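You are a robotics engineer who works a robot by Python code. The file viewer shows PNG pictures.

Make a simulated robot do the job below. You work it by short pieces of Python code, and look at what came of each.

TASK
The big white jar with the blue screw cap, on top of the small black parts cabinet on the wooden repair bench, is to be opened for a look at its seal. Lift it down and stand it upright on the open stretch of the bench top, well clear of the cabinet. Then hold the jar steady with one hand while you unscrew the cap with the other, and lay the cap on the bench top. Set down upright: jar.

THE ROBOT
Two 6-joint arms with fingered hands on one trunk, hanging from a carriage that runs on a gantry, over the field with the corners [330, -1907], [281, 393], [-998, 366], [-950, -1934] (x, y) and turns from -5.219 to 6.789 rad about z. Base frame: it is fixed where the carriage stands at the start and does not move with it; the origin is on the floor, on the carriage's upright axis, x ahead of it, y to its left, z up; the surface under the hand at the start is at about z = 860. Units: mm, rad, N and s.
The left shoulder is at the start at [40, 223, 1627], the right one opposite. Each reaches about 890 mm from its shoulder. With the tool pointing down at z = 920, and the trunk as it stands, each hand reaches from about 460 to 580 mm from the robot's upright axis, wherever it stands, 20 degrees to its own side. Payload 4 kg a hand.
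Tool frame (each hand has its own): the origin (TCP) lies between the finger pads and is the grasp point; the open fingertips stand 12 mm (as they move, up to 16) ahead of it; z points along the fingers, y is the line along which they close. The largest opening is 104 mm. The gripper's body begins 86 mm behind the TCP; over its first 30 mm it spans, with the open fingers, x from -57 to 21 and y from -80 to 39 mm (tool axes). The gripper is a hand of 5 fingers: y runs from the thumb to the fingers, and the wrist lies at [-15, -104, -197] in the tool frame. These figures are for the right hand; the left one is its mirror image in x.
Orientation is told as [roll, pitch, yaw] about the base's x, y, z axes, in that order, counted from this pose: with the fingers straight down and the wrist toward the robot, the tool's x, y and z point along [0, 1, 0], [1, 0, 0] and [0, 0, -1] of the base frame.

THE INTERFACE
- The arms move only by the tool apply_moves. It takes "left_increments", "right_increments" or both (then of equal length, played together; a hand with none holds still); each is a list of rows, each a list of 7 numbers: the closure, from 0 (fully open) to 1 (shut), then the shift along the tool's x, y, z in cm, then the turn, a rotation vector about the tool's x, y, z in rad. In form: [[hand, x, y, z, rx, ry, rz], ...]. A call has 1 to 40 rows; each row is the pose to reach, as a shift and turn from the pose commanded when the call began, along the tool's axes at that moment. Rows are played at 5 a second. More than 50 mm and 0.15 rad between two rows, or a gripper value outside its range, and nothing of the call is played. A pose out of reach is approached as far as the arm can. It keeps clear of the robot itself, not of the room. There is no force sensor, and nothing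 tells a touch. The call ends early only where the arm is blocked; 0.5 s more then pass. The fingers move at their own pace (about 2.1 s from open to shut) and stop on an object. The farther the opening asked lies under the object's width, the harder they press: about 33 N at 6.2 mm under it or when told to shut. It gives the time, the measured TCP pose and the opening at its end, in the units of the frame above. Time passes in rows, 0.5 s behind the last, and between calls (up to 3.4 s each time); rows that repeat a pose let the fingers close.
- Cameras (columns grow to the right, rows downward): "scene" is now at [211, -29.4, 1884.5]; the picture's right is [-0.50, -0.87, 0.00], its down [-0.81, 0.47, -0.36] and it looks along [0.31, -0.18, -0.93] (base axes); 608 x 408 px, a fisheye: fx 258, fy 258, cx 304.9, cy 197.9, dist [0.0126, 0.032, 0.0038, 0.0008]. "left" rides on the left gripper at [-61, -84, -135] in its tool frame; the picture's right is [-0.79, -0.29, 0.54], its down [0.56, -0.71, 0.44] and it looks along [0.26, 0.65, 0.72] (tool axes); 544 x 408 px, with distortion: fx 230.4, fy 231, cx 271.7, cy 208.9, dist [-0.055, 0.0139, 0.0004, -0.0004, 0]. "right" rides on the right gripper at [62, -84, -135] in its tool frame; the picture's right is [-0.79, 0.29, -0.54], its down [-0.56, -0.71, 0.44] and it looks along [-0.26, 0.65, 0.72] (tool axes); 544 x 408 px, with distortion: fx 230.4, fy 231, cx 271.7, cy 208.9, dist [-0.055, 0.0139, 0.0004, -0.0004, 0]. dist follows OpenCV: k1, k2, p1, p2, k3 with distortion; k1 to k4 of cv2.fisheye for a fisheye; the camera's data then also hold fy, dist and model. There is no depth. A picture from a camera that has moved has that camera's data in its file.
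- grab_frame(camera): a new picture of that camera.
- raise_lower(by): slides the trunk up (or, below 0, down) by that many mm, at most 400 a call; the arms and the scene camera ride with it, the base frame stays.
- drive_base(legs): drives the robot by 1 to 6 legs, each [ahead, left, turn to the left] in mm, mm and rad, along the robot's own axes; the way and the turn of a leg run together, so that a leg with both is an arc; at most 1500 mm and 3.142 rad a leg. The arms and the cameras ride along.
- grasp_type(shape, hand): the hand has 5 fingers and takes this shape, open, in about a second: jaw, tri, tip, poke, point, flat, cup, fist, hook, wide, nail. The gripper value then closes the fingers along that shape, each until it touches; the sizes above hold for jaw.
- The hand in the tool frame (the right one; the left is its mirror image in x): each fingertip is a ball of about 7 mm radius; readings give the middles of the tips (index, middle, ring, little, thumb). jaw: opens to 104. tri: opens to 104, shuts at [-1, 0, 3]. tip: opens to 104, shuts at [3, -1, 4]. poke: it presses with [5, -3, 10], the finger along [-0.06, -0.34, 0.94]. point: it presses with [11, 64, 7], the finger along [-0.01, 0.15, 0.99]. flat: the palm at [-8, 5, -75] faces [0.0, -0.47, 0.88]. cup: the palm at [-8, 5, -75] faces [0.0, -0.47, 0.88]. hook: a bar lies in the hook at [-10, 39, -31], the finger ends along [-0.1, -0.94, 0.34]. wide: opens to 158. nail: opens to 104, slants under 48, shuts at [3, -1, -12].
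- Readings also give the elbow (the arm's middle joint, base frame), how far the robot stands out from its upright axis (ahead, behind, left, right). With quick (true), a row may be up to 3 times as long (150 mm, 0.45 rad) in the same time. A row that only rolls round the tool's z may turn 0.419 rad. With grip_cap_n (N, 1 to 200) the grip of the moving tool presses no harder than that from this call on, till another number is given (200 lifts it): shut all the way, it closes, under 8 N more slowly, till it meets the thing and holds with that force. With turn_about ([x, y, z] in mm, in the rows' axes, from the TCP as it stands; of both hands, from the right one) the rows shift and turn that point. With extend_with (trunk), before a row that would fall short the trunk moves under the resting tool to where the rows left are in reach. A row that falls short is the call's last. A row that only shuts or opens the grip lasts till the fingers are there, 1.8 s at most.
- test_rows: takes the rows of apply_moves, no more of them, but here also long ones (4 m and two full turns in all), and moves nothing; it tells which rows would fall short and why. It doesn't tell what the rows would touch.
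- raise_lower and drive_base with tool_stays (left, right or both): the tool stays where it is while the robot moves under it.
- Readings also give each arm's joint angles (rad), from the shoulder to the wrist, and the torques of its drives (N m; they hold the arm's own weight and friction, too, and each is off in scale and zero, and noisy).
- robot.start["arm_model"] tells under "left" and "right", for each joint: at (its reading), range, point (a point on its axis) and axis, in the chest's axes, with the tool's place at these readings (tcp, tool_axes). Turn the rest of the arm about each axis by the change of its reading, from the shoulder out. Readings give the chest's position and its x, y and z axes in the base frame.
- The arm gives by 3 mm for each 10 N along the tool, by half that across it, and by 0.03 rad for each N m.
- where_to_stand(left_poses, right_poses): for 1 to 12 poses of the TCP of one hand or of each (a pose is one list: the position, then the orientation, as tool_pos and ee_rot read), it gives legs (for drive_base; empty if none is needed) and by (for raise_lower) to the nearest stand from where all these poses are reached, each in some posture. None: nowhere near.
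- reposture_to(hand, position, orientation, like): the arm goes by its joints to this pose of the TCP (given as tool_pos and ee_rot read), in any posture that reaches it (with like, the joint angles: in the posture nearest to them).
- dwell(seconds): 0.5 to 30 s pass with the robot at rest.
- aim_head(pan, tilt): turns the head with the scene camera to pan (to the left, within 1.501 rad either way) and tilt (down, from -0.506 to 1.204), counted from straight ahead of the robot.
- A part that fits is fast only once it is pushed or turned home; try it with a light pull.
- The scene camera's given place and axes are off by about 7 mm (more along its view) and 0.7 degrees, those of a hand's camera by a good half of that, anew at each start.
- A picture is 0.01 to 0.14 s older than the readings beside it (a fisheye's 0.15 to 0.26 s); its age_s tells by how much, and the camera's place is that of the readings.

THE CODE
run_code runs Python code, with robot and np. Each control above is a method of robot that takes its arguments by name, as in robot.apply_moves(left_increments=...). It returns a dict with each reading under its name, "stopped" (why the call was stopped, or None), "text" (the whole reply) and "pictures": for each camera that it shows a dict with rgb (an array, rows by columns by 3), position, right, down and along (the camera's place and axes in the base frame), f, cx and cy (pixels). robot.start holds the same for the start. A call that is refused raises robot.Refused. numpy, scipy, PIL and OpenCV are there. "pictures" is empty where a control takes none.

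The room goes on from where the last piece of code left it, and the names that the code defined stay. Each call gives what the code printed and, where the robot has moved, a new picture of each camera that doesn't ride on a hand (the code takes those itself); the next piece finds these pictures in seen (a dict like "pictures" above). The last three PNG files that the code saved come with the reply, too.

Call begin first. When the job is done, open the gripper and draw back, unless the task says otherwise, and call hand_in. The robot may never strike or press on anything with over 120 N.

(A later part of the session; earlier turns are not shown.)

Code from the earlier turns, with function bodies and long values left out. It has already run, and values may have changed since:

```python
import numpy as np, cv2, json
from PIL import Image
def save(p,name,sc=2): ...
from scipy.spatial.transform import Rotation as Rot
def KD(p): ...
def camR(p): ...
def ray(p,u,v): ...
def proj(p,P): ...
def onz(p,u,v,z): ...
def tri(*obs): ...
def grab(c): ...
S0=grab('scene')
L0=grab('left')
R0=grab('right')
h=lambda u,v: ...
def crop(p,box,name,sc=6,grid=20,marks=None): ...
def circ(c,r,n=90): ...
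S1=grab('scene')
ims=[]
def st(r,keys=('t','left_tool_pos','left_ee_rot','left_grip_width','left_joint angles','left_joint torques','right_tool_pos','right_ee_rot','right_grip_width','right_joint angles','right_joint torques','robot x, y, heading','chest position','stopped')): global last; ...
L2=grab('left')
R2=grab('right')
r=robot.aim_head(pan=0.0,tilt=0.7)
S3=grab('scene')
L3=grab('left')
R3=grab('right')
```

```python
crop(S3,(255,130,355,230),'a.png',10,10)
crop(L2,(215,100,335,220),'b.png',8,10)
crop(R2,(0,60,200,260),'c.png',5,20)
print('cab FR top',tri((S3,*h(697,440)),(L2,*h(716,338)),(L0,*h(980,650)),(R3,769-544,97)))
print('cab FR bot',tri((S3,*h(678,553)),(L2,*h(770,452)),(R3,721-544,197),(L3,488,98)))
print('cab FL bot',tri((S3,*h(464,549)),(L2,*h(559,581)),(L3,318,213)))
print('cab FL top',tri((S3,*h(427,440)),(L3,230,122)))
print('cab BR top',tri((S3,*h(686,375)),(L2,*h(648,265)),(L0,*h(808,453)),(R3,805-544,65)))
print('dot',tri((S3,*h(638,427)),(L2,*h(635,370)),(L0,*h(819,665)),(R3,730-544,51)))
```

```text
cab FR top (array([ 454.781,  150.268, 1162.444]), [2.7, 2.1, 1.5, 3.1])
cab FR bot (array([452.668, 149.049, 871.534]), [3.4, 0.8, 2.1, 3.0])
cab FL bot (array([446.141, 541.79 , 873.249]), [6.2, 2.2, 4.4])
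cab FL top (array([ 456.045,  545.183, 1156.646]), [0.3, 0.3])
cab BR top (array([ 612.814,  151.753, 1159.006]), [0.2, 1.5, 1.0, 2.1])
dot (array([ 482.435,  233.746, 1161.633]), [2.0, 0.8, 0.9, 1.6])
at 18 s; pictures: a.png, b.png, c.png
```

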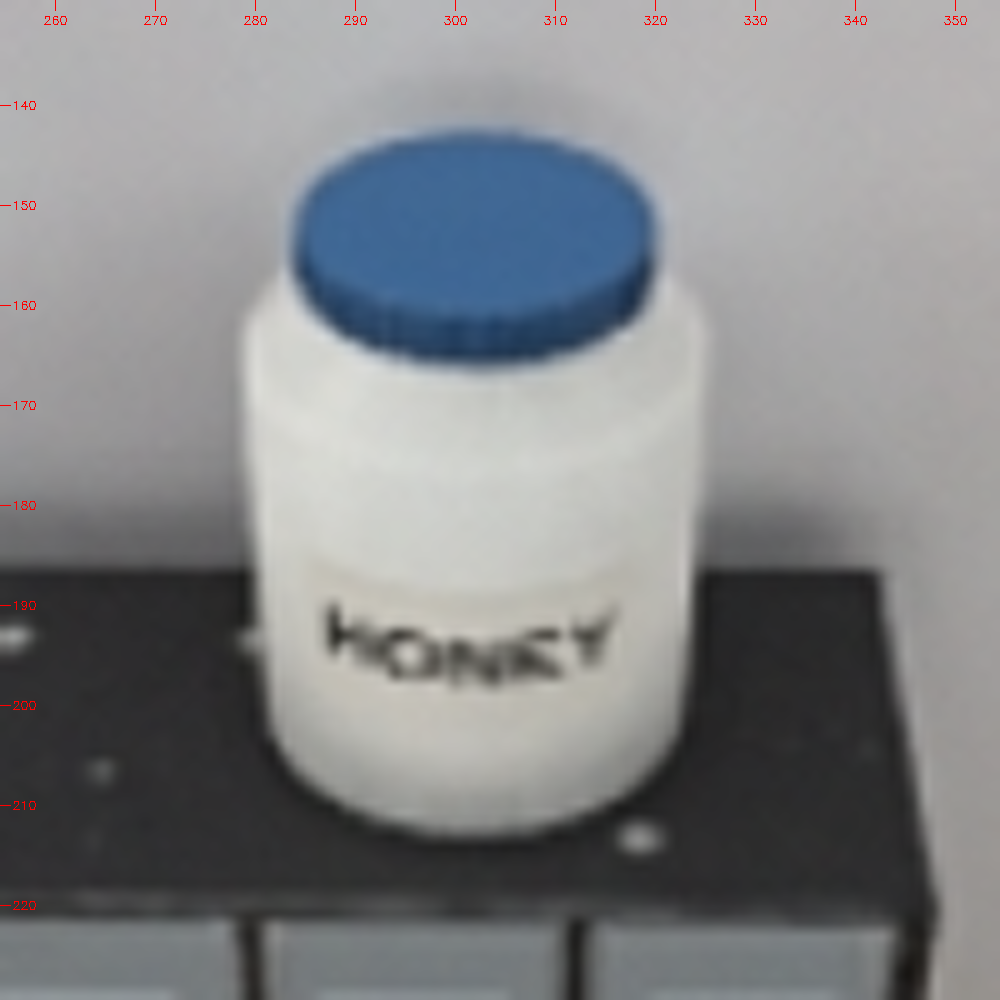

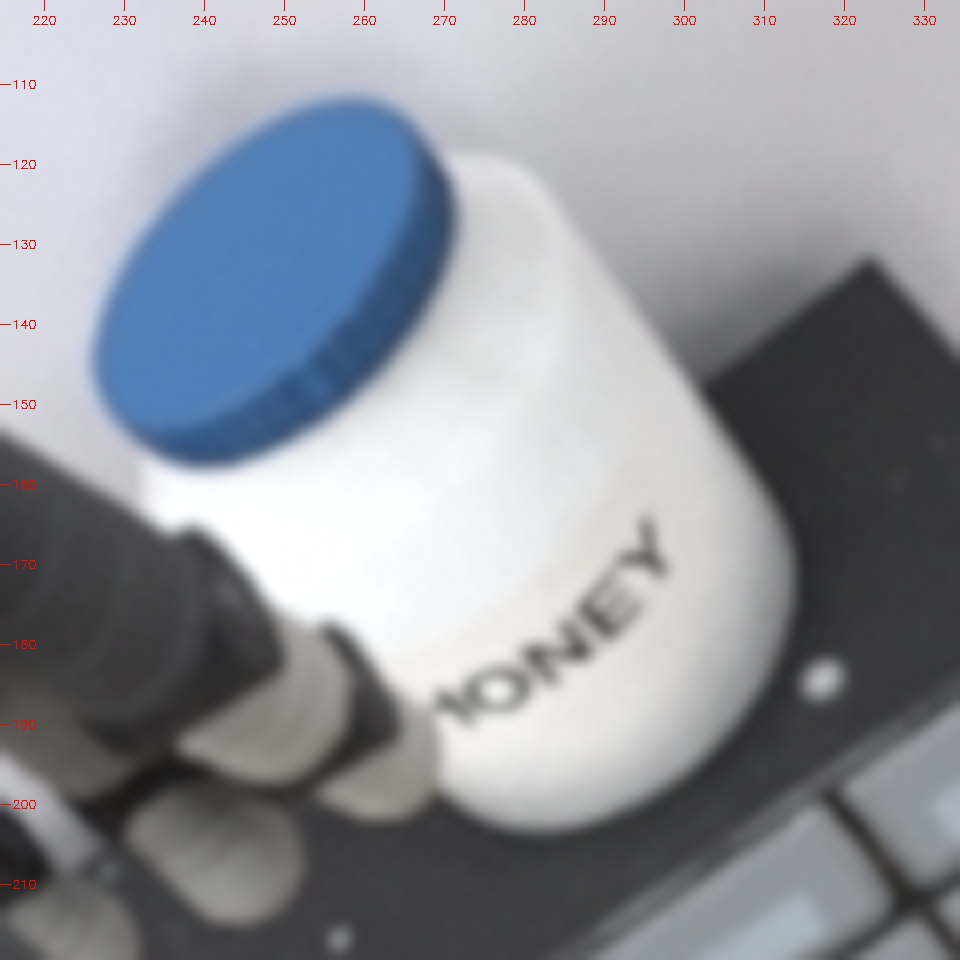

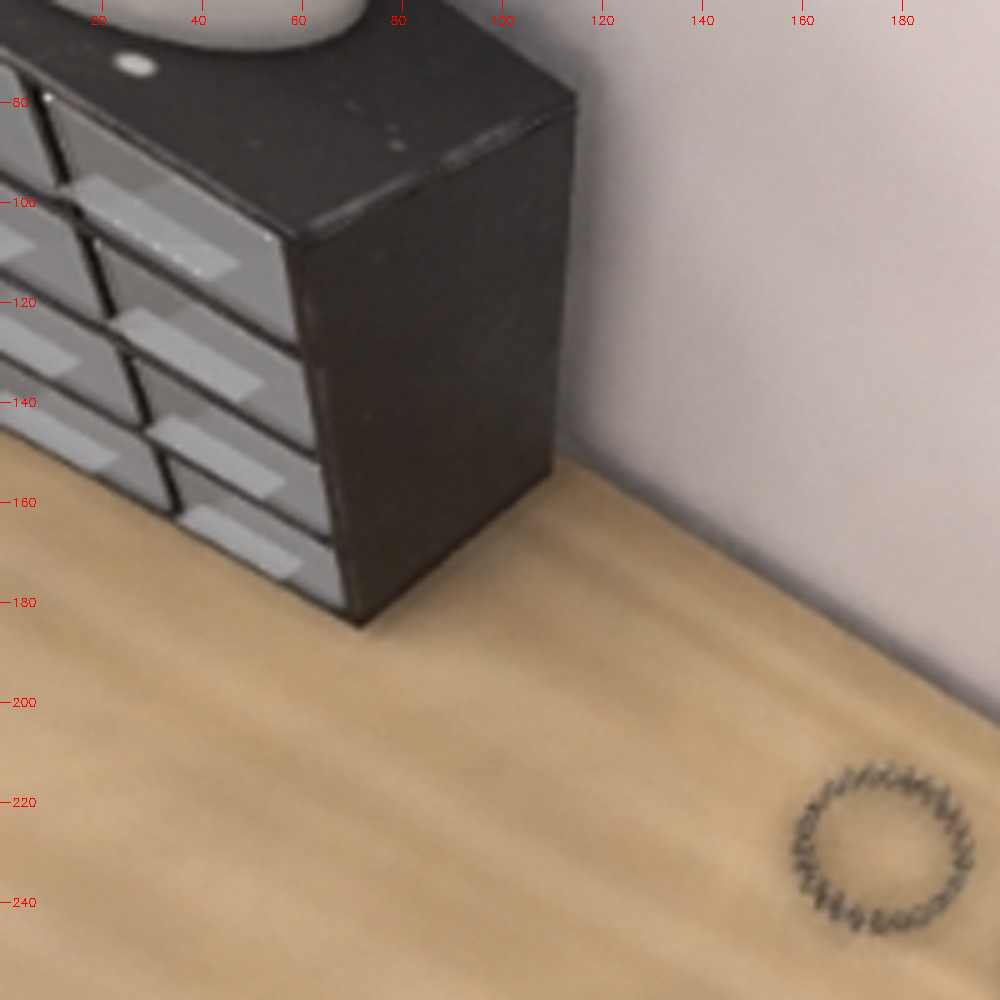

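```python
from scipy.optimize import least_squares
def bluecont(p,box,sc=4,thr=None):
    x0,y0,x1,y1=box
    im=cv2.resize(p['rgb'][y0:y1,x0:x1].astype(np.float32),None,fx=sc,fy=sc,interpolation=cv2.INTER_CUBIC)
    b=im[...,2]-im[...,0]
    R=im[...,0]
    m=(b>(thr or 40)).astype(np.uint8)
    m=cv2.morphologyEx(m,cv2.MORPH_OPEN,np.ones((3,3),np.uint8))
    cs,_=cv2.findContours(m,cv2.RETR_EXTERNAL,cv2.CHAIN_APPROX_NONE)
    c=max(cs,key=cv2.contourArea)[:,0].astype(float)
    return (c+.5)/sc-.5+[x0,y0]
def hulld(p,P3,pts):
    q=proj(p,P3).astype(np.float32)
    hi=cv2.convexHull(q,returnPoints=False)[:,0]; H=proj(p,P3)[hi]
    A=H;B=np.roll(H,-1,0);E=B-A;n=np.stack([E[:,1],-E[:,0]],1);n/=np.linalg.norm(n,axis=1)[:,None]+1e-12
    if np.mean(np.sum((A-H.mean(0))*n,1))<0:n=-n
    return np.max(np.einsum('pkj,kj->pk',pts[:,None]-A[None],n),1)
def adj(p,e):
    q=dict(p);R=camR(p);R2=R@Rot.from_rotvec(e[:3]).as_matrix()
    q['right'],q['down'],q['along']=R2.T;q['position']=np.array(p['position'])+R@e[3:6];return q
def zc(box,sc,pts): return np.array(pts,float)/sc-.5+box[:2]
cL0=zc((220,200),5,[(238,420),(250,355),(290,275),(350,212),(420,178),(470,172),(540,184),(600,218),(660,285),(692,355),(702,420),(690,505),(655,570),(600,628),(540,660),(470,670)])
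bL0=zc((220,200),5,[(780,315),(830,385),(870,445),(895,540),(880,620),(830,690),(760,738),(700,755),(600,763),(540,763)])
cL2=zc((215,100),8,[(93,360),(110,290),(160,212),(230,142),(290,107),(350,96),(410,118),(447,165),(458,215),(440,285),(390,360),(320,425),(260,458),(210,468),(150,450),(110,412)])
bL2=zc((215,100),8,[(570,215),(630,290),(700,385),(760,475),(790,535),(797,580),(780,660),(730,735),(650,798),(550,832),(490,824)])
cS3=zc((255,130),10,[(291,250),(305,200),(370,150),(470,128),(570,145),(640,190),(660,240),(650,290),(590,345),(480,367),(380,350),(310,300)])
bS3=zc((255,130),10,[(243,370),(250,480),(258,600),(268,710),(310,785),(390,830),(470,843),(560,828),(640,778),(685,705),(695,600),(704,480),(710,360)])
cS0=zc((90,180),7,[(213,325),(235,255),(280,210),(335,193),(390,212),(430,260),(441,315),(425,385),(380,437),(320,459),(270,447)])
bS0=zc((90,180),7,[(480,215),(550,260),(610,303),(645,360),(650,410),(625,490),(570,548),(520,562),(440,545),(350,518)])
pts3=[[(S3,'s',h(697,440)),(L2,'l',h(716,338)),(L0,'l',h(980,650)),(R3,'r',(769-544,97)),(R2,'r',(59.5,107.5))],
[(S3,'s',h(678,553)),(L2,'l',h(770,452)),(R3,'r',(721-544,197)),(L3,'l',(488,98)),(R2,'r',(71.5,185)),(S0,'s',(235.5,258.7))],
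[(S3,'s',h(464,549)),(L2,'l',h(559,581)),(L3,'l',(318,213))],
[(S3,'s',(342.5,186.3)),(L2,'l',(323.5,131.5)),(L0,'l',(403.5,225.7)),(R3,'r',(805-544,65)),(R2,'r',(115.3,79)),(S0,'s',(192.5,203.3))],
[(S3,'s',(318.4,213.2)),(L2,'l',(317.3,184.4)),(L0,'l',(409.3,332.2)),(R3,'r',(730-544,51)),(R2,'r',(26.7,72.6)),(S0,'s',(183.9,250.9))],
[(S0,'s',h(595,427)),(R0,'r',h(219,651)),(L2,'l',h(956,300)),(R2,'r',(176,229.3)),(S1,'s',h(735,586))],
[(S0,'s',h(661,391)),(R0,'r',h(338,701)),(S1,'s',h(809,601))]]
P0=np.array([tri(*[(p,*uv) for p,c,uv in o])[0] for o in pts3])
def res(x):
    cx,cy,zt,zb,rc,rb,z0,zs=x[:8];E={'s':x[8:14],'l':x[14:20],'r':x[20:26]};PP=x[26:].reshape(-1,3)
    cap=np.vstack([circ((cx,cy,zt),rc),circ((cx,cy,zb),rc)]);body=np.vstack([circ((cx,cy,z0),rb),circ((cx,cy,zs),rb)])
    o=[]
    for p,c,cc,bb in [(L0,'l',cL0,bL0),(L2,'l',cL2,bL2),(S3,'s',cS3,bS3),(S0,'s',cS0,bS0)]:
        q=adj(p,E[c]);o+=list(hulld(q,cap,cc)/.6)+list(hulld(q,body,bb)/.6)
    for P,ob in zip(PP,pts3):
        for p,c,uv in ob:o+=list((proj(adj(p,E[c]),P)[0]-uv)/.7)
    o+=list(E['s'][:3]/.008)+list(E['s'][3:]/5)
    for c in 'lr':o+=list(E[c][:3]/.005)+list(E[c][3:]/2.5)
    o.append((zs-1288)/1)
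    return np.array(o)
x0=np.r_[548,278,1330,1314,47,63,1163,1288,np.zeros(18),P0.ravel()]
sol=least_squares(res,x0,x_scale=np.r_[np.ones(8),([.002]*3+[1]*3)*3,np.ones(P0.size)],loss='soft_l1')
print(sol.x[:8]);print(sol.x[8:26].reshape(3,6));print(sol.x[26:].reshape(-1,3));print(np.sqrt(np.mean(res(sol.x)**2)))
EC={'scene':sol.x[8:14],'left':sol.x[14:20],'right':sol.x[20:26]}
cx,cy,zt,zb,rc,rb,z0,zs=sol.x[:8]
def marks(p,c):
    q=adj(p,EC[c]);return [(proj(q,circ((cx,cy,z),r_)),col) for z,r_,col in [(zt,rc,(255,0,0)),(zb,rc,(255,255,0)),(z0,rb,(0,255,0)),(zs,rb,(255,0,255))]]
crop(S3,(255,130,355,230),'a.png',8,10,marks(S3,'scene'))
crop(L2,(215,100,335,220),'b.png',7,10,marks(L2,'left'))
```

```text
[ 549.763  283.15  1327.184 1312.256   49.543   65.768 1158.738 1288.005]
[[-0.008  0.003 -0.008 -0.95  -4.195 -3.951]
 [-0.002  0.001 -0.007  0.455  0.802  3.566]
 [-0.005  0.005  0.005  0.603  0.091 -3.62 ]]
[[ 456.28   148.548 1160.644]
 [ 455.     147.244  866.838]
 [ 446.562  541.556  864.443]
 [ 614.378  151.218 1159.188]
 [ 482.533  232.768 1161.301]
 [ 499.238 -163.67   882.716]
 [ 503.831 -323.094  878.11 ]]
0.6563879391474803
at 18 s; pictures: a.png, b.png
```

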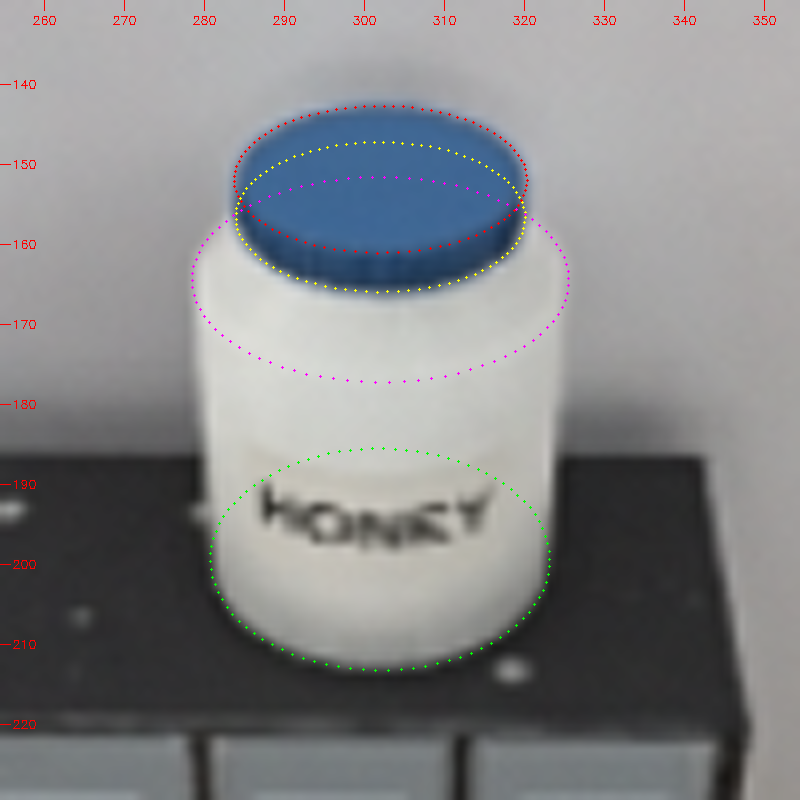

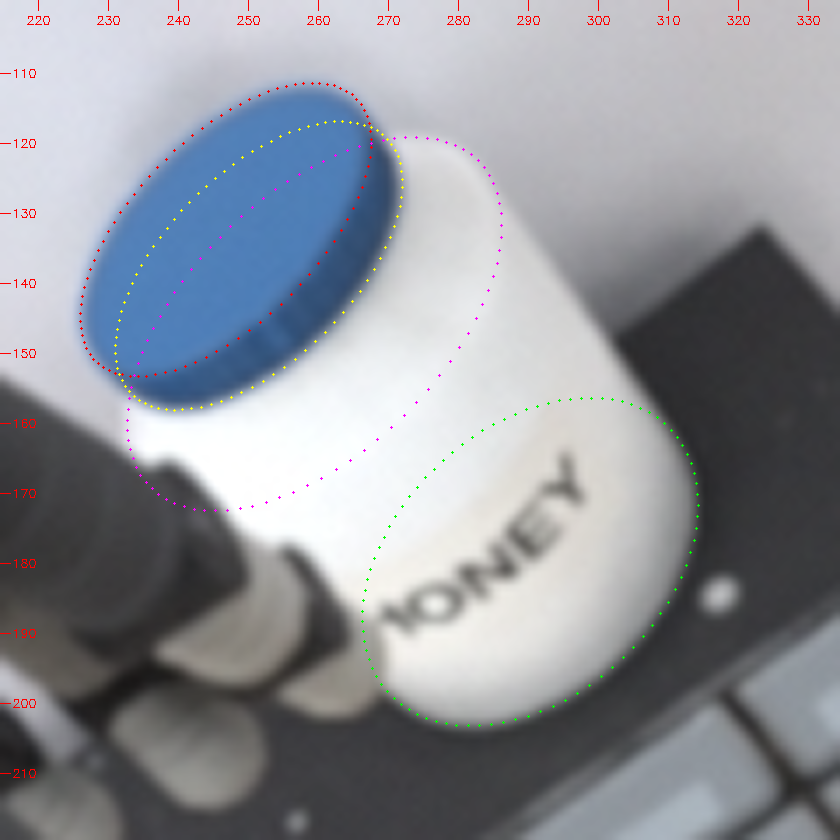

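```python
AM=robot.start['arm_model']
RZ0=np.array([[0,1,0],[1,0,0],[0,0,-1.]]).T
def rpy2R(e): return Rot.from_euler('xyz',e).as_matrix()@RZ0
def R2rpy(R): return Rot.from_matrix(R@RZ0.T).as_euler('xyz')
def Rz(a): return Rot.from_rotvec([0,0,a]).as_matrix()
def rod(a,t):
    K=np.array([[0,-a[2],a[1]],[a[2],0,-a[0]],[-a[1],a[0],0]]);return np.eye(3)+np.sin(t)*K+(1-np.cos(t))*K@K
ACT=[0,1,3,4,5,6]
def fk(hand,q,full=False):
    m=AM[hand];R=np.eye(3);t=np.zeros(3);pts=[];axs=[]
    for i in range(7):
        p=np.array(m['point'][i]);a=np.array(m['axis'][i],float)
        pts.append(R@p+t);axs.append(R@a)
        if i==2: continue
        a/=np.linalg.norm(a);Ri=rod(a,q[i]-m['at'][i]);t=R@(p-Ri@p)+t;R=R@Ri
    P=R@np.array(m['tcp'])+t;RT=R@np.array(m['tool_axes']).T
    return (P,RT,np.array(pts),np.array(axs)) if full else (P,RT)
def ik1(hand,P,R,q0,lim=True):
    q=np.array(q0,float);rg=np.array(AM[hand]['range'])
    for it in range(60):
        p,r,pts,axs=fk(hand,q,True)
        e=np.r_[(P-p)/300,Rot.from_matrix(R@r.T).as_rotvec()]
        if np.linalg.norm(e)<1e-4: return q
        J=np.array([np.r_[np.cross(axs[i],p-pts[i])/300,axs[i]] for i in ACT]).T
        d=J.T@np.linalg.solve(J@J.T+1e-4*np.eye(6),e);d*=min(1,.5/np.abs(d).max())
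        q[ACT]+=d
        if lim:q=np.clip(q,rg[:,0],rg[:,1])
    return None
rng=np.random.default_rng(0)
def ikall(hand,P,R,chest,hd=0,n=25):
    Pc=Rz(-hd)@(np.array(P,float)-chest);Rc=Rz(-hd)@R;rg=np.array(AM[hand]['range']);out=[]
    for k in range(n):
        q0=np.r_[rng.uniform(0,1.2),rng.uniform(0,.8),0,rng.uniform(.8,2),rng.uniform(rg[4:,0],rg[4:,1])]
        q=ik1(hand,Pc,Rc,q0)
        if q is not None and not any(np.abs(q-o).max()<.02 for o in out):out.append(q)
    return out
def margin(hand,q):
    rg=np.array(AM[hand]['range'])[ACT];q=np.array(q)[ACT];return np.minimum(q-rg[:,0],rg[:,1]-q).min()
def sideR(a): return rpy2R([-np.pi/2,0,np.pi/2+a])
print(sideR(0))
print(fk('left',last['left_joint angles'])[0]@Rz(last['robot x, y, heading'][2]).T+last['chest position'],last['left_tool_pos'])
for ch in [(-150,100,1500),(-200,100,1450),(-150,100,1600),(-200,150,1500)]:
  for a in [0,-.3,-.6]:
    for q in ikall('left',(550,283,1260),sideR(a),np.array(ch),n=12):
        _,_,pts,_=fk('left',q,True);print(ch,a,q,round(margin('left',q),2),'elb',(pts[3]+ch).round(),'wr',(pts[5]+ch).round())
for uv in [(440,445),(600,355),(760,272)]: print(onz(adj(S0,EC['scene']),*h(*uv),864))
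for uv in [(556,450),(780,578),(990,700)]: print(onz(adj(R2,EC['right']),*zc((0,60),5,[uv])[0],864))
```

```text
[[-0.  0.  1.]
 [ 0.  1. -0.]
 [-1.  0. -0.]]
[ 228.833  543.587 1166.6  ] [230.6, 543.2, 1167.6]
(-150, 100, 1500) 0 [ 0.364 -0.323  0.     1.597  1.719  0.732 -0.604] 0.08 elb [  35.  214. 1206.] wr [ 353.  179. 1245.]
(-150, 100, 1500) -0.3 [ 0.322 -0.207  0.     1.319 -1.592 -0.404  2.95 ] 0.05 elb [  25.  252. 1190.] wr [ 331.  241. 1245.]
(-150, 100, 1500) -0.3 [ 0.298 -0.101  0.     1.698  2.339  0.533 -0.947] 0.3 elb [  20.  288. 1182.] wr [ 331.  241. 1245.]
(-150, 100, 1500) -0.6 [ 0.315 -0.188  0.     1.482 -0.456 -0.236  1.836] 0.21 elb [  23.  259. 1188.] wr [ 328.  308. 1245.]
(-200, 100, 1450) 0 [ 0.554 -0.284  0.     1.467  1.801  0.796 -0.661] 0.12 elb [  40.  227. 1185.] wr [ 353.  179. 1245.]
(-200, 100, 1450) -0.3 [ 0.482 -0.086  0.     1.577  2.402  0.59  -1.004] 0.32 elb [  26.  293. 1160.] wr [ 331.  241. 1245.]
(-200, 100, 1450) -0.3 [ 0.505 -0.212  0.     1.206 -1.442 -0.445  2.794] 0.19 elb [  29.  251. 1170.] wr [ 331.  241. 1245.]
(-200, 100, 1450) -0.6 [ 0.495 -0.174  0.     1.375 -0.429 -0.312  1.827] 0.23 elb [  27.  263. 1166.] wr [ 328.  308. 1245.]
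(-150, 100, 1600) 0 [ 0.376 -0.302  0.     1.281  1.398  0.737 -0.146] 0.1 elb [  39.  221. 1306.] wr [ 353.  179. 1245.]
(-150, 100, 1600) 0 [ 0.424 -0.219  0.     0.835 -2.057 -0.841 -2.738] 0.18 elb [  56.  248. 1306.] wr [ 353.  178. 1245.]
(-150, 100, 1600) -0.3 [ 0.316 -0.101  0.     1.042 -2.129 -0.447 -2.639] 0.3 elb [  25.  288. 1284.] wr [ 331.  241. 1245.]
(-150, 100, 1600) -0.3 [ 0.276 -0.139  0.     1.459  1.846  0.396 -0.441] 0.26 elb [  12.  275. 1280.] wr [ 331.  241. 1245.]
(-150, 100, 1600) -0.6 [ 0.286  0.097  0.     1.344  2.856  0.064 -1.192] 0.01 elb [  16.  357. 1280.] wr [ 328.  308. 1245.]
(-150, 100, 1600) -0.6 [ 0.297  0.097  0.     1.213 -2.853 -0.061 -1.767] 0.01 elb [  19.  356. 1281.] wr [ 328.  308. 1245.]
(-200, 150, 1500) 0 [ 0.618 -0.325  0.     0.794 -1.943 -0.881 -2.975] 0.03 elb [  54.  263. 1252.] wr [ 353.  178. 1245.]
(-200, 150, 1500) 0 [ 0.567 -0.385  0.     1.257  1.509  0.804 -0.384] 0.02 elb [  37.  244. 1247.] wr [ 353.  179. 1245.]
(-200, 150, 1500) -0.3 [ 0.457 -0.222  0.     1.458  2.076  0.503 -0.783] 0.18 elb [  15.  297. 1212.] wr [ 331.  241. 1245.]
[631.075 142.804 864.   ]
[ 644.851 -255.298  864.   ]
[ 652.913 -710.799  864.   ]
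[627.817 161.873 864.   ]
[640.279   2.89  864.   ]
[ 651.322 -162.205  864.   ]
at 18 s; pictures: none, as the robot has not moved
```

```python
def topR(y): return rpy2R([0,0,y])
def track(hand,q,poses,chest,hd=0,mm=0.08):
    out=[]
    for P,R in poses:
        q2=ik1(hand,Rz(-hd)@(np.array(P,float)-chest),Rz(-hd)@R,q)
        if q2 is None or np.abs(q2-q).max()>.6 or margin(hand,q2)<mm: break
        q=q2;out.append(q)
    return out
J=np.array([240,-200.])
import time;t0=time.time()
for dx in (420,500):
 for dy in (0,80):
  for cz in (1330,1430,1530):
    ch=np.array([J[0]-dx,J[1]+dy,cz])
    print('---',dx,dy,cz)
    for q in ikall('right',(*J,1022),topR(1.0),ch,n=8):
        up=track('right',q,[((*J,1022),topR(1+.15*i)) for i in range(1,25)],ch)
        dn=track('right',q,[((*J,1022),topR(1-.15*i)) for i in range(1,25)],ch)
        print(' R',q,'yaw',round(1-.15*len(dn),2),round(1+.15*len(up),2))
    for a in (-.3,-.6,-.9,-1.2):
        qs=ikall('left',(*J,962),sideR(a),ch,n=6)
        for q in qs:
            if margin('left',q)>.2 and abs(q[5])>.45: print('   L',a,q,'elb',(fk('left',q,True)[2][3]+ch).round())
print(time.time()-t0)
```

```text
--- 420 0 1330
--- 420 0 1430
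   L -1.2 [-0.306 -0.17   0.     1.674  1.711 -0.604 -0.367] elb [-213.  -35. 1098.]
--- 420 0 1530
 R [-0.009 -0.213  0.     1.653 -2.797  1.31   2.069] yaw 1.0 2.2
   L -1.2 [-0.079 -0.063  0.     1.035  2.287 -0.779 -0.96 ] elb [-137.    1. 1185.]
--- 420 80 1330
 R [ 0.252  0.026  0.     2.079 -2.552  1.884  2.455] yaw 0.7 1.15
--- 420 80 1430
 R [ 0.076  0.026  0.     1.924 -2.585  1.604  2.278] yaw 0.7 1.6
--- 420 80 1530
 R [-0.003  0.019  0.     1.674 -2.574  1.324  2.102] yaw 0.7 2.05
 R [-0.011 -0.35   0.     1.837  0.205 -1.49  -1.047] yaw 1.0 1.75
   L -1.2 [-0.017 -0.195  0.     0.887  2.306 -0.775 -1.131] elb [-116.   36. 1192.]
--- 500 0 1330
 R [ 0.419 -0.238  0.     1.775 -2.84   1.795  2.325] yaw 1.0 1.45
--- 500 0 1430
 R [ 0.288 -0.205  0.     1.619 -2.814  1.531  2.213] yaw 1.0 2.05
   L -1.2 [-0.082 -0.15   0.     1.48   1.696 -0.564 -0.324] elb [-218.  -28. 1088.]
--- 500 0 1530
 R [ 0.239 -0.169  0.     1.357 -2.756  1.245  2.093] yaw 1.0 2.35
   L -1.2 [ 0.223 -0.05   0.     0.638  2.377 -0.842 -1.06 ] elb [-115.    6. 1202.]
--- 500 80 1330
 R [ 0.427 -0.395  0.     1.937  0.148 -1.969 -0.82 ] yaw 1.0 1.0
 R [ 0.433  0.021  0.     1.788 -2.574  1.795  2.388] yaw 0.7 1.3
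--- 500 80 1430
 R [ 0.291  0.02   0.     1.64  -2.591  1.547  2.236] yaw 0.7 1.9
 R [ 0.283 -0.338  0.     1.798  0.196 -1.704 -0.902] yaw 1.0 1.45
--- 500 80 1530
 R [ 0.218 -0.272  0.     1.568  0.266 -1.423 -0.98 ] yaw 0.85 2.8
 R [ 0.229  0.014  0.     1.389 -2.57   1.281  2.069] yaw 0.7 2.5
18.19882845878601
at 18 s; pictures: none, as the robot has not moved
```

```python
def fkb(hand,Q):
    m=AM[hand];N=len(Q);R=np.tile(np.eye(3),(N,1,1));t=np.zeros((N,3));pts=[];axs=[]
    for i in ACT:
        p=np.array(m['point'][i]);a=np.array(m['axis'][i],float);a/=np.linalg.norm(a)
        pts.append(R@p+t);axs.append(R@a)
        K=np.array([[0,-a[2],a[1]],[a[2],0,-a[0]],[-a[1],a[0],0]]);th=(Q[:,i]-m['at'][i])[:,None,None]
        Ri=np.eye(3)+np.sin(th)*K+(1-np.cos(th))*(K@K)
        t=np.einsum('nij,nj->ni',R,p-Ri@p)+t;R=R@Ri
    return R@np.array(m['tcp'])+t,R@np.array(m['tool_axes']).T,np.stack(pts,1),np.stack(axs,1)
def ikb(hand,P,R,Q,its=40):
    Q=Q.copy();rg=np.array(AM[hand]['range'])
    for it in range(its):
        p,r,pts,axs=fkb(hand,Q)
        e=np.hstack([(P-p)/300,Rot.from_matrix(R@r.transpose(0,2,1)).as_rotvec()])
        Jm=np.concatenate([np.cross(axs,p[:,None]-pts)/300,axs],2).transpose(0,2,1)
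        d=(Jm.transpose(0,2,1)@np.linalg.solve(Jm@Jm.transpose(0,2,1)+1e-4*np.eye(6),e[...,None]))[...,0]
        d*=np.minimum(1,.5/(np.abs(d).max(1)+1e-12))[:,None]
        Q[:,ACT]+=d;Q=np.clip(Q,rg[:,0],rg[:,1])
    return Q,np.linalg.norm(e,axis=1)<2e-3
def marg(hand,Q):
    rg=np.array(AM[hand]['range'])[ACT];q=Q[:,ACT];return np.minimum(q-rg[:,0],rg[:,1]-q).min(1)
import itertools
G=np.array(list(itertools.product((480,540,600,660),(-80,-40,0,40,80),(1330,1400,1470,1540,1610))))  # jar ahead, jar left, chest z
N=len(G);t0=time.time()
PR=np.c_[G[:,0],G[:,1],1022-G[:,2]].astype(float);PL=np.c_[G[:,0],G[:,1],962-G[:,2]].astype(float)
rres={}
for nm,seed in (('A',[.25,0,0,1.4,-2.5,1.3,2.]),('B',[.25,-.2,0,1.5,.3,-1.4,-1.])):
    Q,ok=ikb('right',PR,topR(1.4),np.tile(seed,(N,1)).astype(float));ok&=marg('right',Q)>.06
    lim=[]
    for sg in (-1,1):
        q=Q.copy();al=ok.copy();y=np.full(N,1.4)
        for i in range(1,25):
            q2,o=ikb('right',PR,topR(1.4+sg*.12*i),q,5);al&=o&(marg('right',q2)>.06)&(np.abs(q2-q).max(1)<.5);q=q2;y[al]=1.4+sg*.12*i
        lim.append(y)
    rres[nm]=np.array(lim).T
lres=[[] for _ in range(N)]
for a in (-.3,-.6,-.9,-1.2,-1.5):
    for seed in ([.2,0,0,1.2,2,.6,-.8],[.2,0,0,1.2,2,-.7,-.8],[.2,0,0,1.2,-1,.7,2.],[.2,0,0,1.2,-1.5,-.7,2.7],[.2,0,0,1.2,0.5,-.7,1.]):
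        Q,ok=ikb('left',PL,sideR(a),np.tile(seed,(N,1)).astype(float));ok&=(marg('left',Q)>.15)&(np.abs(Q[:,5])>.35)
        for i in np.where(ok)[0]:
            if a not in lres[i]:lres[i].append(a)
for i in range(N):
    if lres[i] and max(np.ptp(rres['A'][i]),np.ptp(rres['B'][i]))>1.3: print(G[i],rres['A'][i],rres['B'][i],lres[i])
print(time.time()-t0)
```

```text
[ 480  -80 1470] [0.68 2.  ] [1.04 1.64] [-1.5]
[ 480  -40 1540] [0.8  2.48] [1.28 2.6 ] [-1.2]
[ 480    0 1540] [0.92 2.36] [1.4 1.4] [-1.2]
[ 540  -80 1470] [0.68 2.48] [0.8  2.12] [-1.2, -1.5]
[ 540  -40 1470] [0.8  2.48] [1.16 2.48] [-0.9, -1.2, -1.5]
[ 540    0 1400] [1.04 2.36] [1.4 1.4] [-1.2, -1.5]
[ 540    0 1470] [1.04 2.36] [1.4 1.4] [-0.9, -1.2, -1.5]
[ 600  -80 1330] [0.68 2.24] [0.8  1.52] [-1.5]
[ 600  -80 1400] [0.68 2.12] [0.68 2.12] [-1.5]
[ 600  -40 1330] [0.8  2.24] [1.16 1.64] [-1.5]
3.050719976425171
at 18 s; pictures: none, as the robot has not moved
```

```python
r=robot.raise_lower(by=200)
r=robot.grasp_type(shape='wide',hand='left');print(r['left_grip_width'],r['left_fingertips'])
Lw=grab('left')
for c in (.08,.16,.24,.32,.4,.5):
    r=robot.apply_moves(left_increments=[[c,0,0,0,0,0,0]]*2,right_increments=[[c/2,0,0,0,0,0,0]]*2)
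    print(c,r['left_grip_width'],r['left_fingertips']);print('    R',c/2,r['right_grip_width'],r['right_fingertips'])
r=robot.apply_moves(left_increments=[[0,0,0,0,0,0,0]]*2,right_increments=[[0,0,0,0,0,0,0]]*2);st(r)
print(r.keys())
save(Lw,'a.png')
```

```text
156.6 [[-14.3, 83.9, -16.6], [10.1, 84.7, -15.0], [33.6, 82.2, -17.4], [59.2, 76.4, -37.3], [-0.3, -84.8, -13.8]]
0.08 143.6 [[-13.4, 79.0, -10.8], [9.8, 79.7, -10.0], [33.4, 79.4, -14.1], [58.8, 73.6, -34.5], [-0.4, -79.3, -10.8]]
    R 0.04 95.3 [[10.9, 56.0, 4.1], [-9.8, 57.4, 4.0], [-30.7, 56.2, -0.1], [-54.7, 52.0, -16.7], [-0.3, -56.9, 1.7]]
0.16 132.6 [[-13.1, 71.8, -5.5], [9.9, 73.2, -4.0], [32.8, 73.3, -9.2], [56.2, 65.8, -25.3], [-0.2, -74.6, -4.5]]
    R 0.08 96.3 [[10.2, 50.8, 4.5], [-9.7, 55.0, 4.4], [-30.3, 55.3, -0.1], [-54.7, 52.0, -16.7], [-0.4, -54.1, 3.3]]
0.24 118.7 [[-12.1, 65.0, -0.7], [10.0, 67.1, -0.9], [32.3, 67.5, -3.8], [55.8, 63.0, -22.5], [-0.3, -63.5, -0.3]]
    R 0.12 92.4 [[10.4, 49.3, 5.7], [-10.3, 52.9, 4.7], [-30.6, 52.5, -0.1], [-53.3, 51.2, -16.3], [0.4, -52.8, 3.9]]
0.32 107.8 [[-11.0, 59.7, 1.6], [9.6, 61.3, 2.6], [31.1, 61.1, -0.8], [55.5, 56.4, -18.9], [0.5, -61.2, 1.9]]
    R 0.16 86.0 [[10.0, 51.6, 3.9], [-10.2, 51.6, 4.4], [-31.0, 51.2, -0.1], [-52.7, 48.7, -15.7], [0.5, -50.5, 2.7]]
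0.4 94.6 [[-10.7, 54.2, 3.8], [10.9, 55.2, 4.0], [30.5, 55.0, 0.2], [54.7, 52.1, -17.1], [-0.1, -54.6, 2.9]]
    R 0.2 81.5 [[10.2, 47.9, 3.7], [-10.2, 48.8, 4.4], [-30.0, 48.5, -0.4], [-52.5, 47.9, -14.7], [-0.2, -48.6, 3.4]]
0.5 80.0 [[-10.0, 47.5, 4.2], [10.0, 47.1, 4.0], [29.3, 47.2, -0.3], [53.0, 45.2, -13.3], [0.1, -47.4, 2.8]]
    R 0.25 77.9 [[10.8, 45.8, 3.7], [-9.3, 45.7, 4.7], [-30.0, 45.4, -0.9], [-52.3, 43.1, -12.8], [0.5, -47.2, 3.5]]
t 38.1
left_tool_pos [230.4, 542.6, 1366.5]
left_ee_rot [0.001, 0.0, 0.011]
left_grip_width 156.2
left_joint angles [0.606, 0.007, 0.0, 2.03, 0.007, -1.988, 0.003]
left_joint torques [16.1, 0.93, -0.51, 4.56, -0.44, 0.75, 0.01]
right_tool_pos [243.9, 33.1, 1416.3]
right_ee_rot [-0.001, 0.0, 0.01]
right_grip_width 98.0
right_joint angles [0.757, 0.353, 0.0, 1.922, -2.752, 2.009, -3.011]
right_joint torques [18.08, 2.11, 0.45, 5.06, 0.48, -1.02, 0.25]
robot x, y, heading [-304.8, 265.5, 0.013]
chest position [-307.9, 265.1, 1573.7]
stopped None
dict_keys(['stopped', 'text', 't', 'left_tool_pos', 'left_ee_rot', 'left_grip_width', 'left_shape', 'left_fingertips', 'left_joint angles', 'left_joint torques', 'left_elbow', 'right_tool_pos', 'right_ee_rot', 'right_grip_width', 'right_shape', 'right_fingertips', 'right_joint angles', 'right_joint torques', 'right_elbow', "left joints allow a turn about the tool's z of", "right joints allow a turn about the tool's z of", 'trunk travel left (down, up)', 'robot x, y, heading', 'stands out', 'chest position', 'chest axes', 'head pan, tilt', 'pictures'])
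at 38 s; pictures: scene, a.png
```

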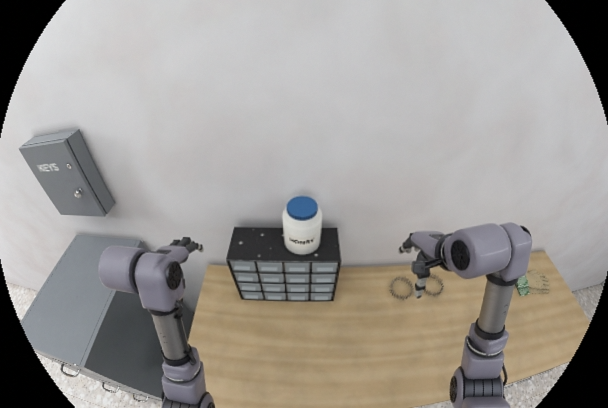

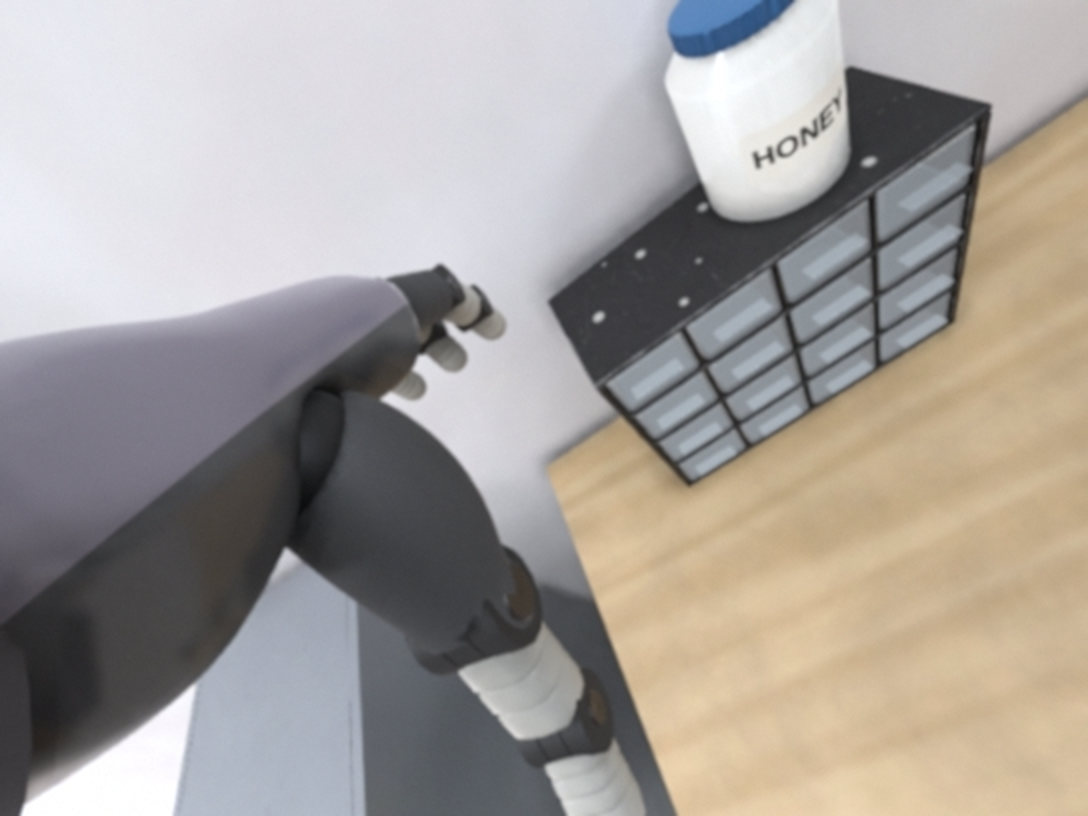

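```python
chB=np.array([-540,50,1470.])
for a in (-1.,-1.1,-1.2,-1.3):
    for q in ikall('left',(0,0,962),sideR(a),chB,n=10):
        print(a,q,round(margin('left',q),2),'elb',(fk('left',q,True)[2][3]+chB).round())
G=np.array(list(itertools.product((600,660,720),(-60,0,60,120,200),(1560,1620),(-.6,-.8,-1.,-1.2))));N=len(G)
PL=np.c_[G[:,0],G[:,1],1260-G[:,2]];RL=np.array([sideR(a) for a in G[:,3]])
Q,ok=ikb('left',PL,RL,np.tile([.2,0,0,1.2,1.5,-.7,-.4],(N,1)).astype(float))
Q2,ok2=ikb('left',PL-RL[:,:,2]*130,RL,Q)
for i in np.where(ok&ok2&(marg('left',Q)>.12)&(marg('left',Q2)>.12)&(Q[:,5]<-.35)&(Q2[:,5]<-.35))[0]: print(G[i],Q[i],Q2[i])
```

```text
-1.0 [ 0.107 -0.205  0.     0.983  2.439 -0.517 -1.151] 0.2 elb [-434.  203. 1138.]
-1.0 [ 0.144 -0.379  0.     0.699 -0.461  0.658  1.555] 0.02 elb [-424.  146. 1158.]
-1.1 [ 0.125 -0.188  0.     1.013  2.216 -0.539 -0.925] 0.21 elb [-428.  209. 1138.]
-1.1 [ 0.172 -0.336  0.     0.657 -0.606  0.692  1.705] 0.07 elb [-415.  160. 1155.]
-1.2 [ 0.157 -0.17   0.     1.007  2.059 -0.597 -0.764] 0.23 elb [-417.  215. 1140.]
-1.2 [ 0.212 -0.294  0.     0.599 -0.73   0.744  1.831] 0.11 elb [-401.  173. 1154.]
-1.3 [ 0.265 -0.254  0.     0.52  -0.832  0.813  1.926] 0.15 elb [-384.  187. 1156.]
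-1.3 [ 0.202 -0.148  0.     0.968  1.96  -0.675 -0.662] 0.25 elb [-402.  222. 1143.]
[ 600.     0.  1620.    -1.2] [ 0.129 -0.245  0.     1.578  1.111 -0.571  0.253] [-0.02   0.083  0.     1.776  1.356 -0.565  0.351]
[ 600.    60.  1560.    -1.2] [ 0.123 -0.147  0.     1.781  0.962 -0.664  0.556] [-0.024  0.276  0.     1.92   1.302 -0.546  0.632]
[ 600.   60. 1620.   -1.] [ 0.051 -0.222  0.     1.671  0.988 -0.404  0.387] [-0.16   0.102  0.     1.903  1.201 -0.362  0.5  ]
[ 600.    60.  1620.    -1.2] [ 0.122 -0.092  0.     1.615  1.221 -0.58   0.305] [-0.017  0.279  0.     1.74   1.597 -0.526  0.294]
[ 600.   120.  1560.    -1.2] [ 0.12   0.042  0.     1.79   1.112 -0.633  0.599] [-0.028  0.503  0.     1.855  1.627 -0.467  0.507]
[ 600.   120.  1620.    -1.2] [ 0.121  0.074  0.     1.617  1.381 -0.573  0.312] [-0.004  0.465  0.     1.653  1.916 -0.522  0.14 ]
[ 600.   200.  1560.    -1.2] [ 0.12   0.301  0.     1.749  1.401 -0.571  0.557] [-0.004  0.755  0.     1.663  2.21  -0.494  0.134]
[ 600.   200.  1620.    -1.2] [ 0.134  0.298  0.     1.556  1.68  -0.57   0.223] [ 0.043  0.65   0.     1.451  2.294 -0.629 -0.09 ]
[ 660.     0.  1560.    -1.2] [ 0.309 -0.26   0.     1.511  0.921 -0.589  0.465] [ 0.158  0.046  0.     1.744  1.127 -0.63   0.585]
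[ 660.     0.  1620.    -1.2] [ 0.322 -0.195  0.     1.331  1.23  -0.515  0.178] [ 0.161  0.077  0.     1.568  1.399 -0.574  0.294]
[ 660.   60. 1560.   -1.] [ 0.233 -0.247  0.     1.603  0.718 -0.445  0.652] [ 0.022  0.049  0.     1.88   0.879 -0.468  0.801]
[ 660.    60.  1560.    -1.2] [ 0.301 -0.113  0.     1.553  1.033 -0.614  0.506] [ 0.159  0.233  0.     1.718  1.331 -0.593  0.561]
[ 660.   60. 1620.   -1.] [ 0.235 -0.179  0.     1.451  1.072 -0.352  0.343] [ 0.016  0.089  0.     1.726  1.213 -0.379  0.477]
[ 660.    60.  1620.    -1.2] [ 0.311 -0.065  0.     1.369  1.328 -0.551  0.211] [ 0.17   0.239  0.     1.528  1.609 -0.577  0.236]
[ 660.  120. 1560.   -1.] [ 0.228 -0.089  0.     1.634  0.829 -0.459  0.704] [ 0.015  0.257  0.     1.854  1.059 -0.399  0.821]
[ 660.   120.  1560.    -1.2] [ 0.299  0.044  0.     1.561  1.184 -0.618  0.514] [ 0.168  0.413  0.     1.649  1.598 -0.57   0.457]
[ 660.   120.  1620.    -1.2] [ 0.313  0.074  0.     1.366  1.474 -0.579  0.2  ] [ 0.193  0.389  0.     1.438  1.852 -0.608  0.123]
[ 660.   200.  1560.    -1.2] [ 0.311  0.257  0.     1.511  1.451 -0.618  0.447] [ 0.211  0.611  0.     1.471  1.99  -0.624  0.224]
[ 660.  200. 1620.   -1.] [ 0.236  0.167  0.     1.454  1.438 -0.392  0.319] [ 0.046  0.526  0.     1.552  2.017 -0.365  0.085]
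[ 660.   200.  1620.    -1.2] [ 0.337  0.258  0.     1.292  1.723 -0.628  0.113] [ 0.26   0.545  0.     1.232  2.132 -0.728 -0.048]
[ 720.   -60.  1620.    -1.2] [ 0.609 -0.224  0.     0.863  1.581 -0.417 -0.212] [ 0.355 -0.056  0.     1.307  1.367 -0.547  0.177]
[ 720.     0.  1560.    -1.2] [ 0.511 -0.201  0.     1.223  1.082 -0.512  0.353] [ 0.34   0.049  0.     1.504  1.21  -0.615  0.487]
[ 720.     0.  1620.    -1.2] [ 0.56  -0.136  0.     0.975  1.517 -0.479 -0.068] [ 0.358  0.078  0.     1.302  1.507 -0.581  0.163]
[ 720.   60. 1560.   -1.] [ 0.42  -0.196  0.     1.348  0.829 -0.368  0.59 ] [ 0.196  0.048  0.     1.675  0.937 -0.456  0.736]
[ 720.    60.  1560.    -1.2] [ 0.498 -0.078  0.     1.267  1.181 -0.562  0.372] [ 0.349  0.202  0.     1.471  1.401 -0.622  0.441]
[ 720.    60.  1620.    -1.2] [ 0.542 -0.03   0.     1.019  1.562 -0.539 -0.019] [ 0.376  0.211  0.     1.249  1.682 -0.623  0.104]
[ 720.  120. 1560.   -1.] [ 0.413 -0.061  0.     1.382  0.955 -0.407  0.597] [ 0.198  0.224  0.     1.649  1.138 -0.431  0.708]
[ 720.   120.  1560.    -1.2] [ 0.499  0.053  0.     1.269  1.321 -0.6    0.355] [ 0.372  0.348  0.     1.391  1.623 -0.645  0.342]
[ 720.  120. 1620.   -1.] [ 0.434 -0.005  0.     1.191  1.421 -0.356  0.154] [ 0.21   0.246  0.     1.469  1.542 -0.394  0.293]
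[ 720.   120.  1620.    -1.2] [ 0.547  0.083  0.     1.006  1.666 -0.599 -0.029] [ 0.415  0.333  0.     1.141  1.867 -0.691  0.009]
[ 720.  200. 1560.   -1.] [ 0.419  0.13   0.     1.37   1.193 -0.437  0.541] [ 0.218  0.454  0.     1.551  1.54  -0.413  0.519]
[ 720.   200.  1560.    -1.2] [ 0.526  0.227  0.     1.198  1.556 -0.655  0.267] [ 0.443  0.506  0.     1.192  1.91  -0.742  0.158]
[ 720.  200. 1620.   -1.] [ 0.451  0.165  0.     1.146  1.65  -0.423  0.076] [ 0.254  0.442  0.     1.321  1.942 -0.461  0.062]
[ 720.   200.  1620.    -1.2] [ 0.597  0.231  0.     0.885  1.851 -0.704 -0.116] [ 0.528  0.461  0.     0.872  2.067 -0.852 -0.149]
at 38 s; pictures: none, as the robot has not moved
```

```python
def base(): return np.array(last['robot x, y, heading'],float)
def goto(x,y,hd,**kw):
    b=base();d=Rz(-b[2])[:2,:2]@(np.array([x,y])-b[:2]);legs=[]
    if np.hypot(*d)>3:legs.append([float(d[0]),float(d[1]),0.])
    if abs(hd-b[2])>.005:legs.append([0.,0.,float(hd-b[2])])
    r=robot.drive_base(legs=legs,**kw);st(r,('t','robot x, y, heading','chest position','left_tool_pos','right_tool_pos','stopped'));return r
r=goto(-450,-150,0.5)
b=base();ch=np.array(last['chest position'])
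def rel(p): return np.r_[base()[:2]+Rz(base()[2])[:2,:2]@np.array(p[:2],float),p[2]]
P=rel((590,235,1330));R=sideR(b[2]-1.1)
q=ik1('left',Rz(-b[2])@(P-ch),Rz(-b[2])@R,[.1,.2,0,1.7,1.3,-.5,.5]);print(q)
r=robot.reposture_to(hand='left',position=P.tolist(),orientation=R2rpy(R).tolist(),like=q.tolist());st(r)
r=robot.aim_head(pan=0.35,tilt=1.0)
S4=grab('scene');save(S4,'a.png')
```

```text
t 44.3
robot x, y, heading [-457.1, -127.6, 0.483]
chest position [-459.0, -132.5, 1575.3]
left_tool_pos [-103.4, 358.4, 1366.3]
right_tool_pos [139.3, -90.7, 1417.3]
stopped None
[ 0.077  0.377  0.     1.916  1.116 -0.503  0.929]
Traceback (most recent call last):
  File "code13", line 13, in <module>
    r=robot.reposture_to(hand='left',position=P.tolist(),orientation=R2rpy(R).tolist(),like=q.tolist());st(r)
Refused: it found no way there; nothing moved
at 44 s; pictures: scene
```

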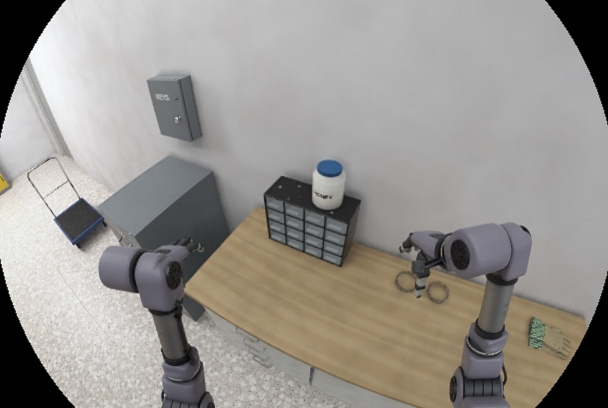

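```python
from scipy.spatial.transform import Slerp
def pose(hand,r=None):
    r=r or last;return np.array(r[hand+'_tool_pos'],float),rpy2R(r[hand+'_ee_rot'])
def mkrows(P0,R0,poses,c):
    cs=c if hasattr(c,'__len__') else [c]*len(poses)
    return [[float(k)]+(R0.T@(np.array(P)-P0)/10).tolist()+Rot.from_matrix(R0.T@R).as_rotvec().tolist() for (P,R),k in zip(poses,cs)]
def line(P0,R0,P1,R1,mm=25,rad=.1,n=None,ease=False):
    P0=np.array(P0,float);P1=np.array(P1,float);rv=Rot.from_matrix(R1@R0.T).as_rotvec()
    n=n or max(1,int(np.ceil(max(np.linalg.norm(P1-P0)/mm,np.linalg.norm(rv)/rad)*(1.57 if ease else 1))))
    ts=np.arange(1,n+1)/n
    if ease: ts=(1-np.cos(np.pi*ts))/2
    return [(P0+(P1-P0)*t,Rot.from_rotvec(rv*t).as_matrix()@R0) for t in ts]
def wfk(hand,q):
    p,r=fk(hand,q);Z=Rz(base()[2]);return Z@p+np.array(last['chest position']),Z@r
def jpath(hand,q1,n):
    q0=np.array(last[hand+'_joint angles']);return [wfk(hand,q0+(np.array(q1)-q0)*t) for t in np.arange(1,n+1)/n]
ps=jpath('left',q,22)
print(np.array([p for p,_ in ps]).round()[::3])
rows=mkrows(*pose('left'),ps,0)
t=robot.test_rows(left_increments=rows);print(t['text'])
```

```text
[[ -95.  362. 1362.]
 [ -65.  361. 1345.]
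 [ -43.  354. 1332.]
 [ -27.  344. 1325.]
 [ -20.  336. 1322.]
 [ -20.  333. 1324.]
 [ -28.  339. 1327.]
 [ -44.  355. 1330.]]
every row is in reach
left fingertips at the last pose, as now bent (base frame): [[-8.0, 434.0, 1345.0], [-7.0, 434.0, 1321.0], [-10.0, 436.0, 1297.0], [-29.0, 437.0, 1272.0], [-105.0, 294.0, 1331.0]]
at 47 s; pictures: scene
```

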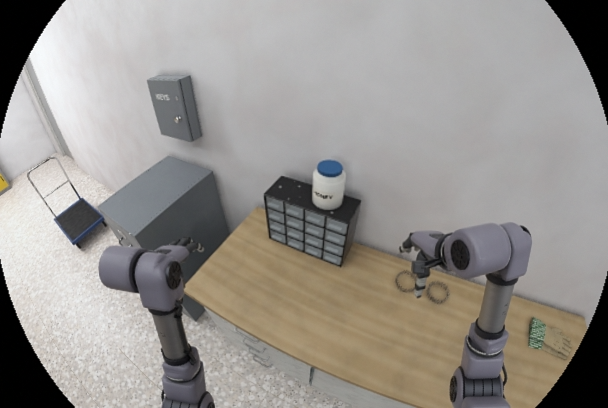

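```python
r=robot.apply_moves(left_increments=rows);st(r)
r=robot.aim_head(pan=0.45,tilt=0.95)
S4=grab('scene');L4=grab('left')
P,R=pose('left')
uv=proj(adj(S4,EC['scene']),P)[0];print(uv)
x0,y0=int(uv[0])-70,int(uv[1])-50
c=P+R@[0,0,-10]
crop(S4,(x0,y0,x0+130,y0+130),'a.png',8,10,[(proj(adj(S4,EC['scene']),circ(c,65.6)),(255,0,0)),(proj(adj(S4,EC['scene']),P+np.array(r['left_fingertips'])@R.T),(0,255,0))])
crop(L4,(100,80,444,408),'b.png',3,20,[(proj(adj(L4,EC['left']),circ(c+[0,0,k],65.6)),col) for k,col in((10,(255,0,0)),(-10,(255,255,0)))]+[(proj(adj(L4,EC['left']),P+np.array(r['left_fingertips'])@R.T),(0,255,0))])
```

```text
t 53.4
left_tool_pos [-43.5, 354.8, 1331.0]
left_ee_rot [-1.569, -0.002, 0.956]
left_grip_width 156.3
left_joint angles [0.072, 0.386, 0.0, 1.92, 1.112, -0.494, 0.935]
left_joint torques [10.62, 6.73, -0.41, 7.34, -0.4, 0.95, -0.14]
right_tool_pos [139.4, -90.6, 1417.3]
right_ee_rot [0.001, 0.0, 0.478]
right_grip_width 98.0
right_joint angles [0.757, 0.353, 0.0, 1.922, -2.752, 2.009, -3.011]
right_joint torques [17.93, 2.0, 0.37, 5.44, 0.42, -1.03, 0.19]
robot x, y, heading [-457.1, -127.5, 0.485]
chest position [-459.0, -132.5, 1575.3]
stopped None
[293.703 182.489]
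at 55 s; pictures: scene, a.png, b.png
```

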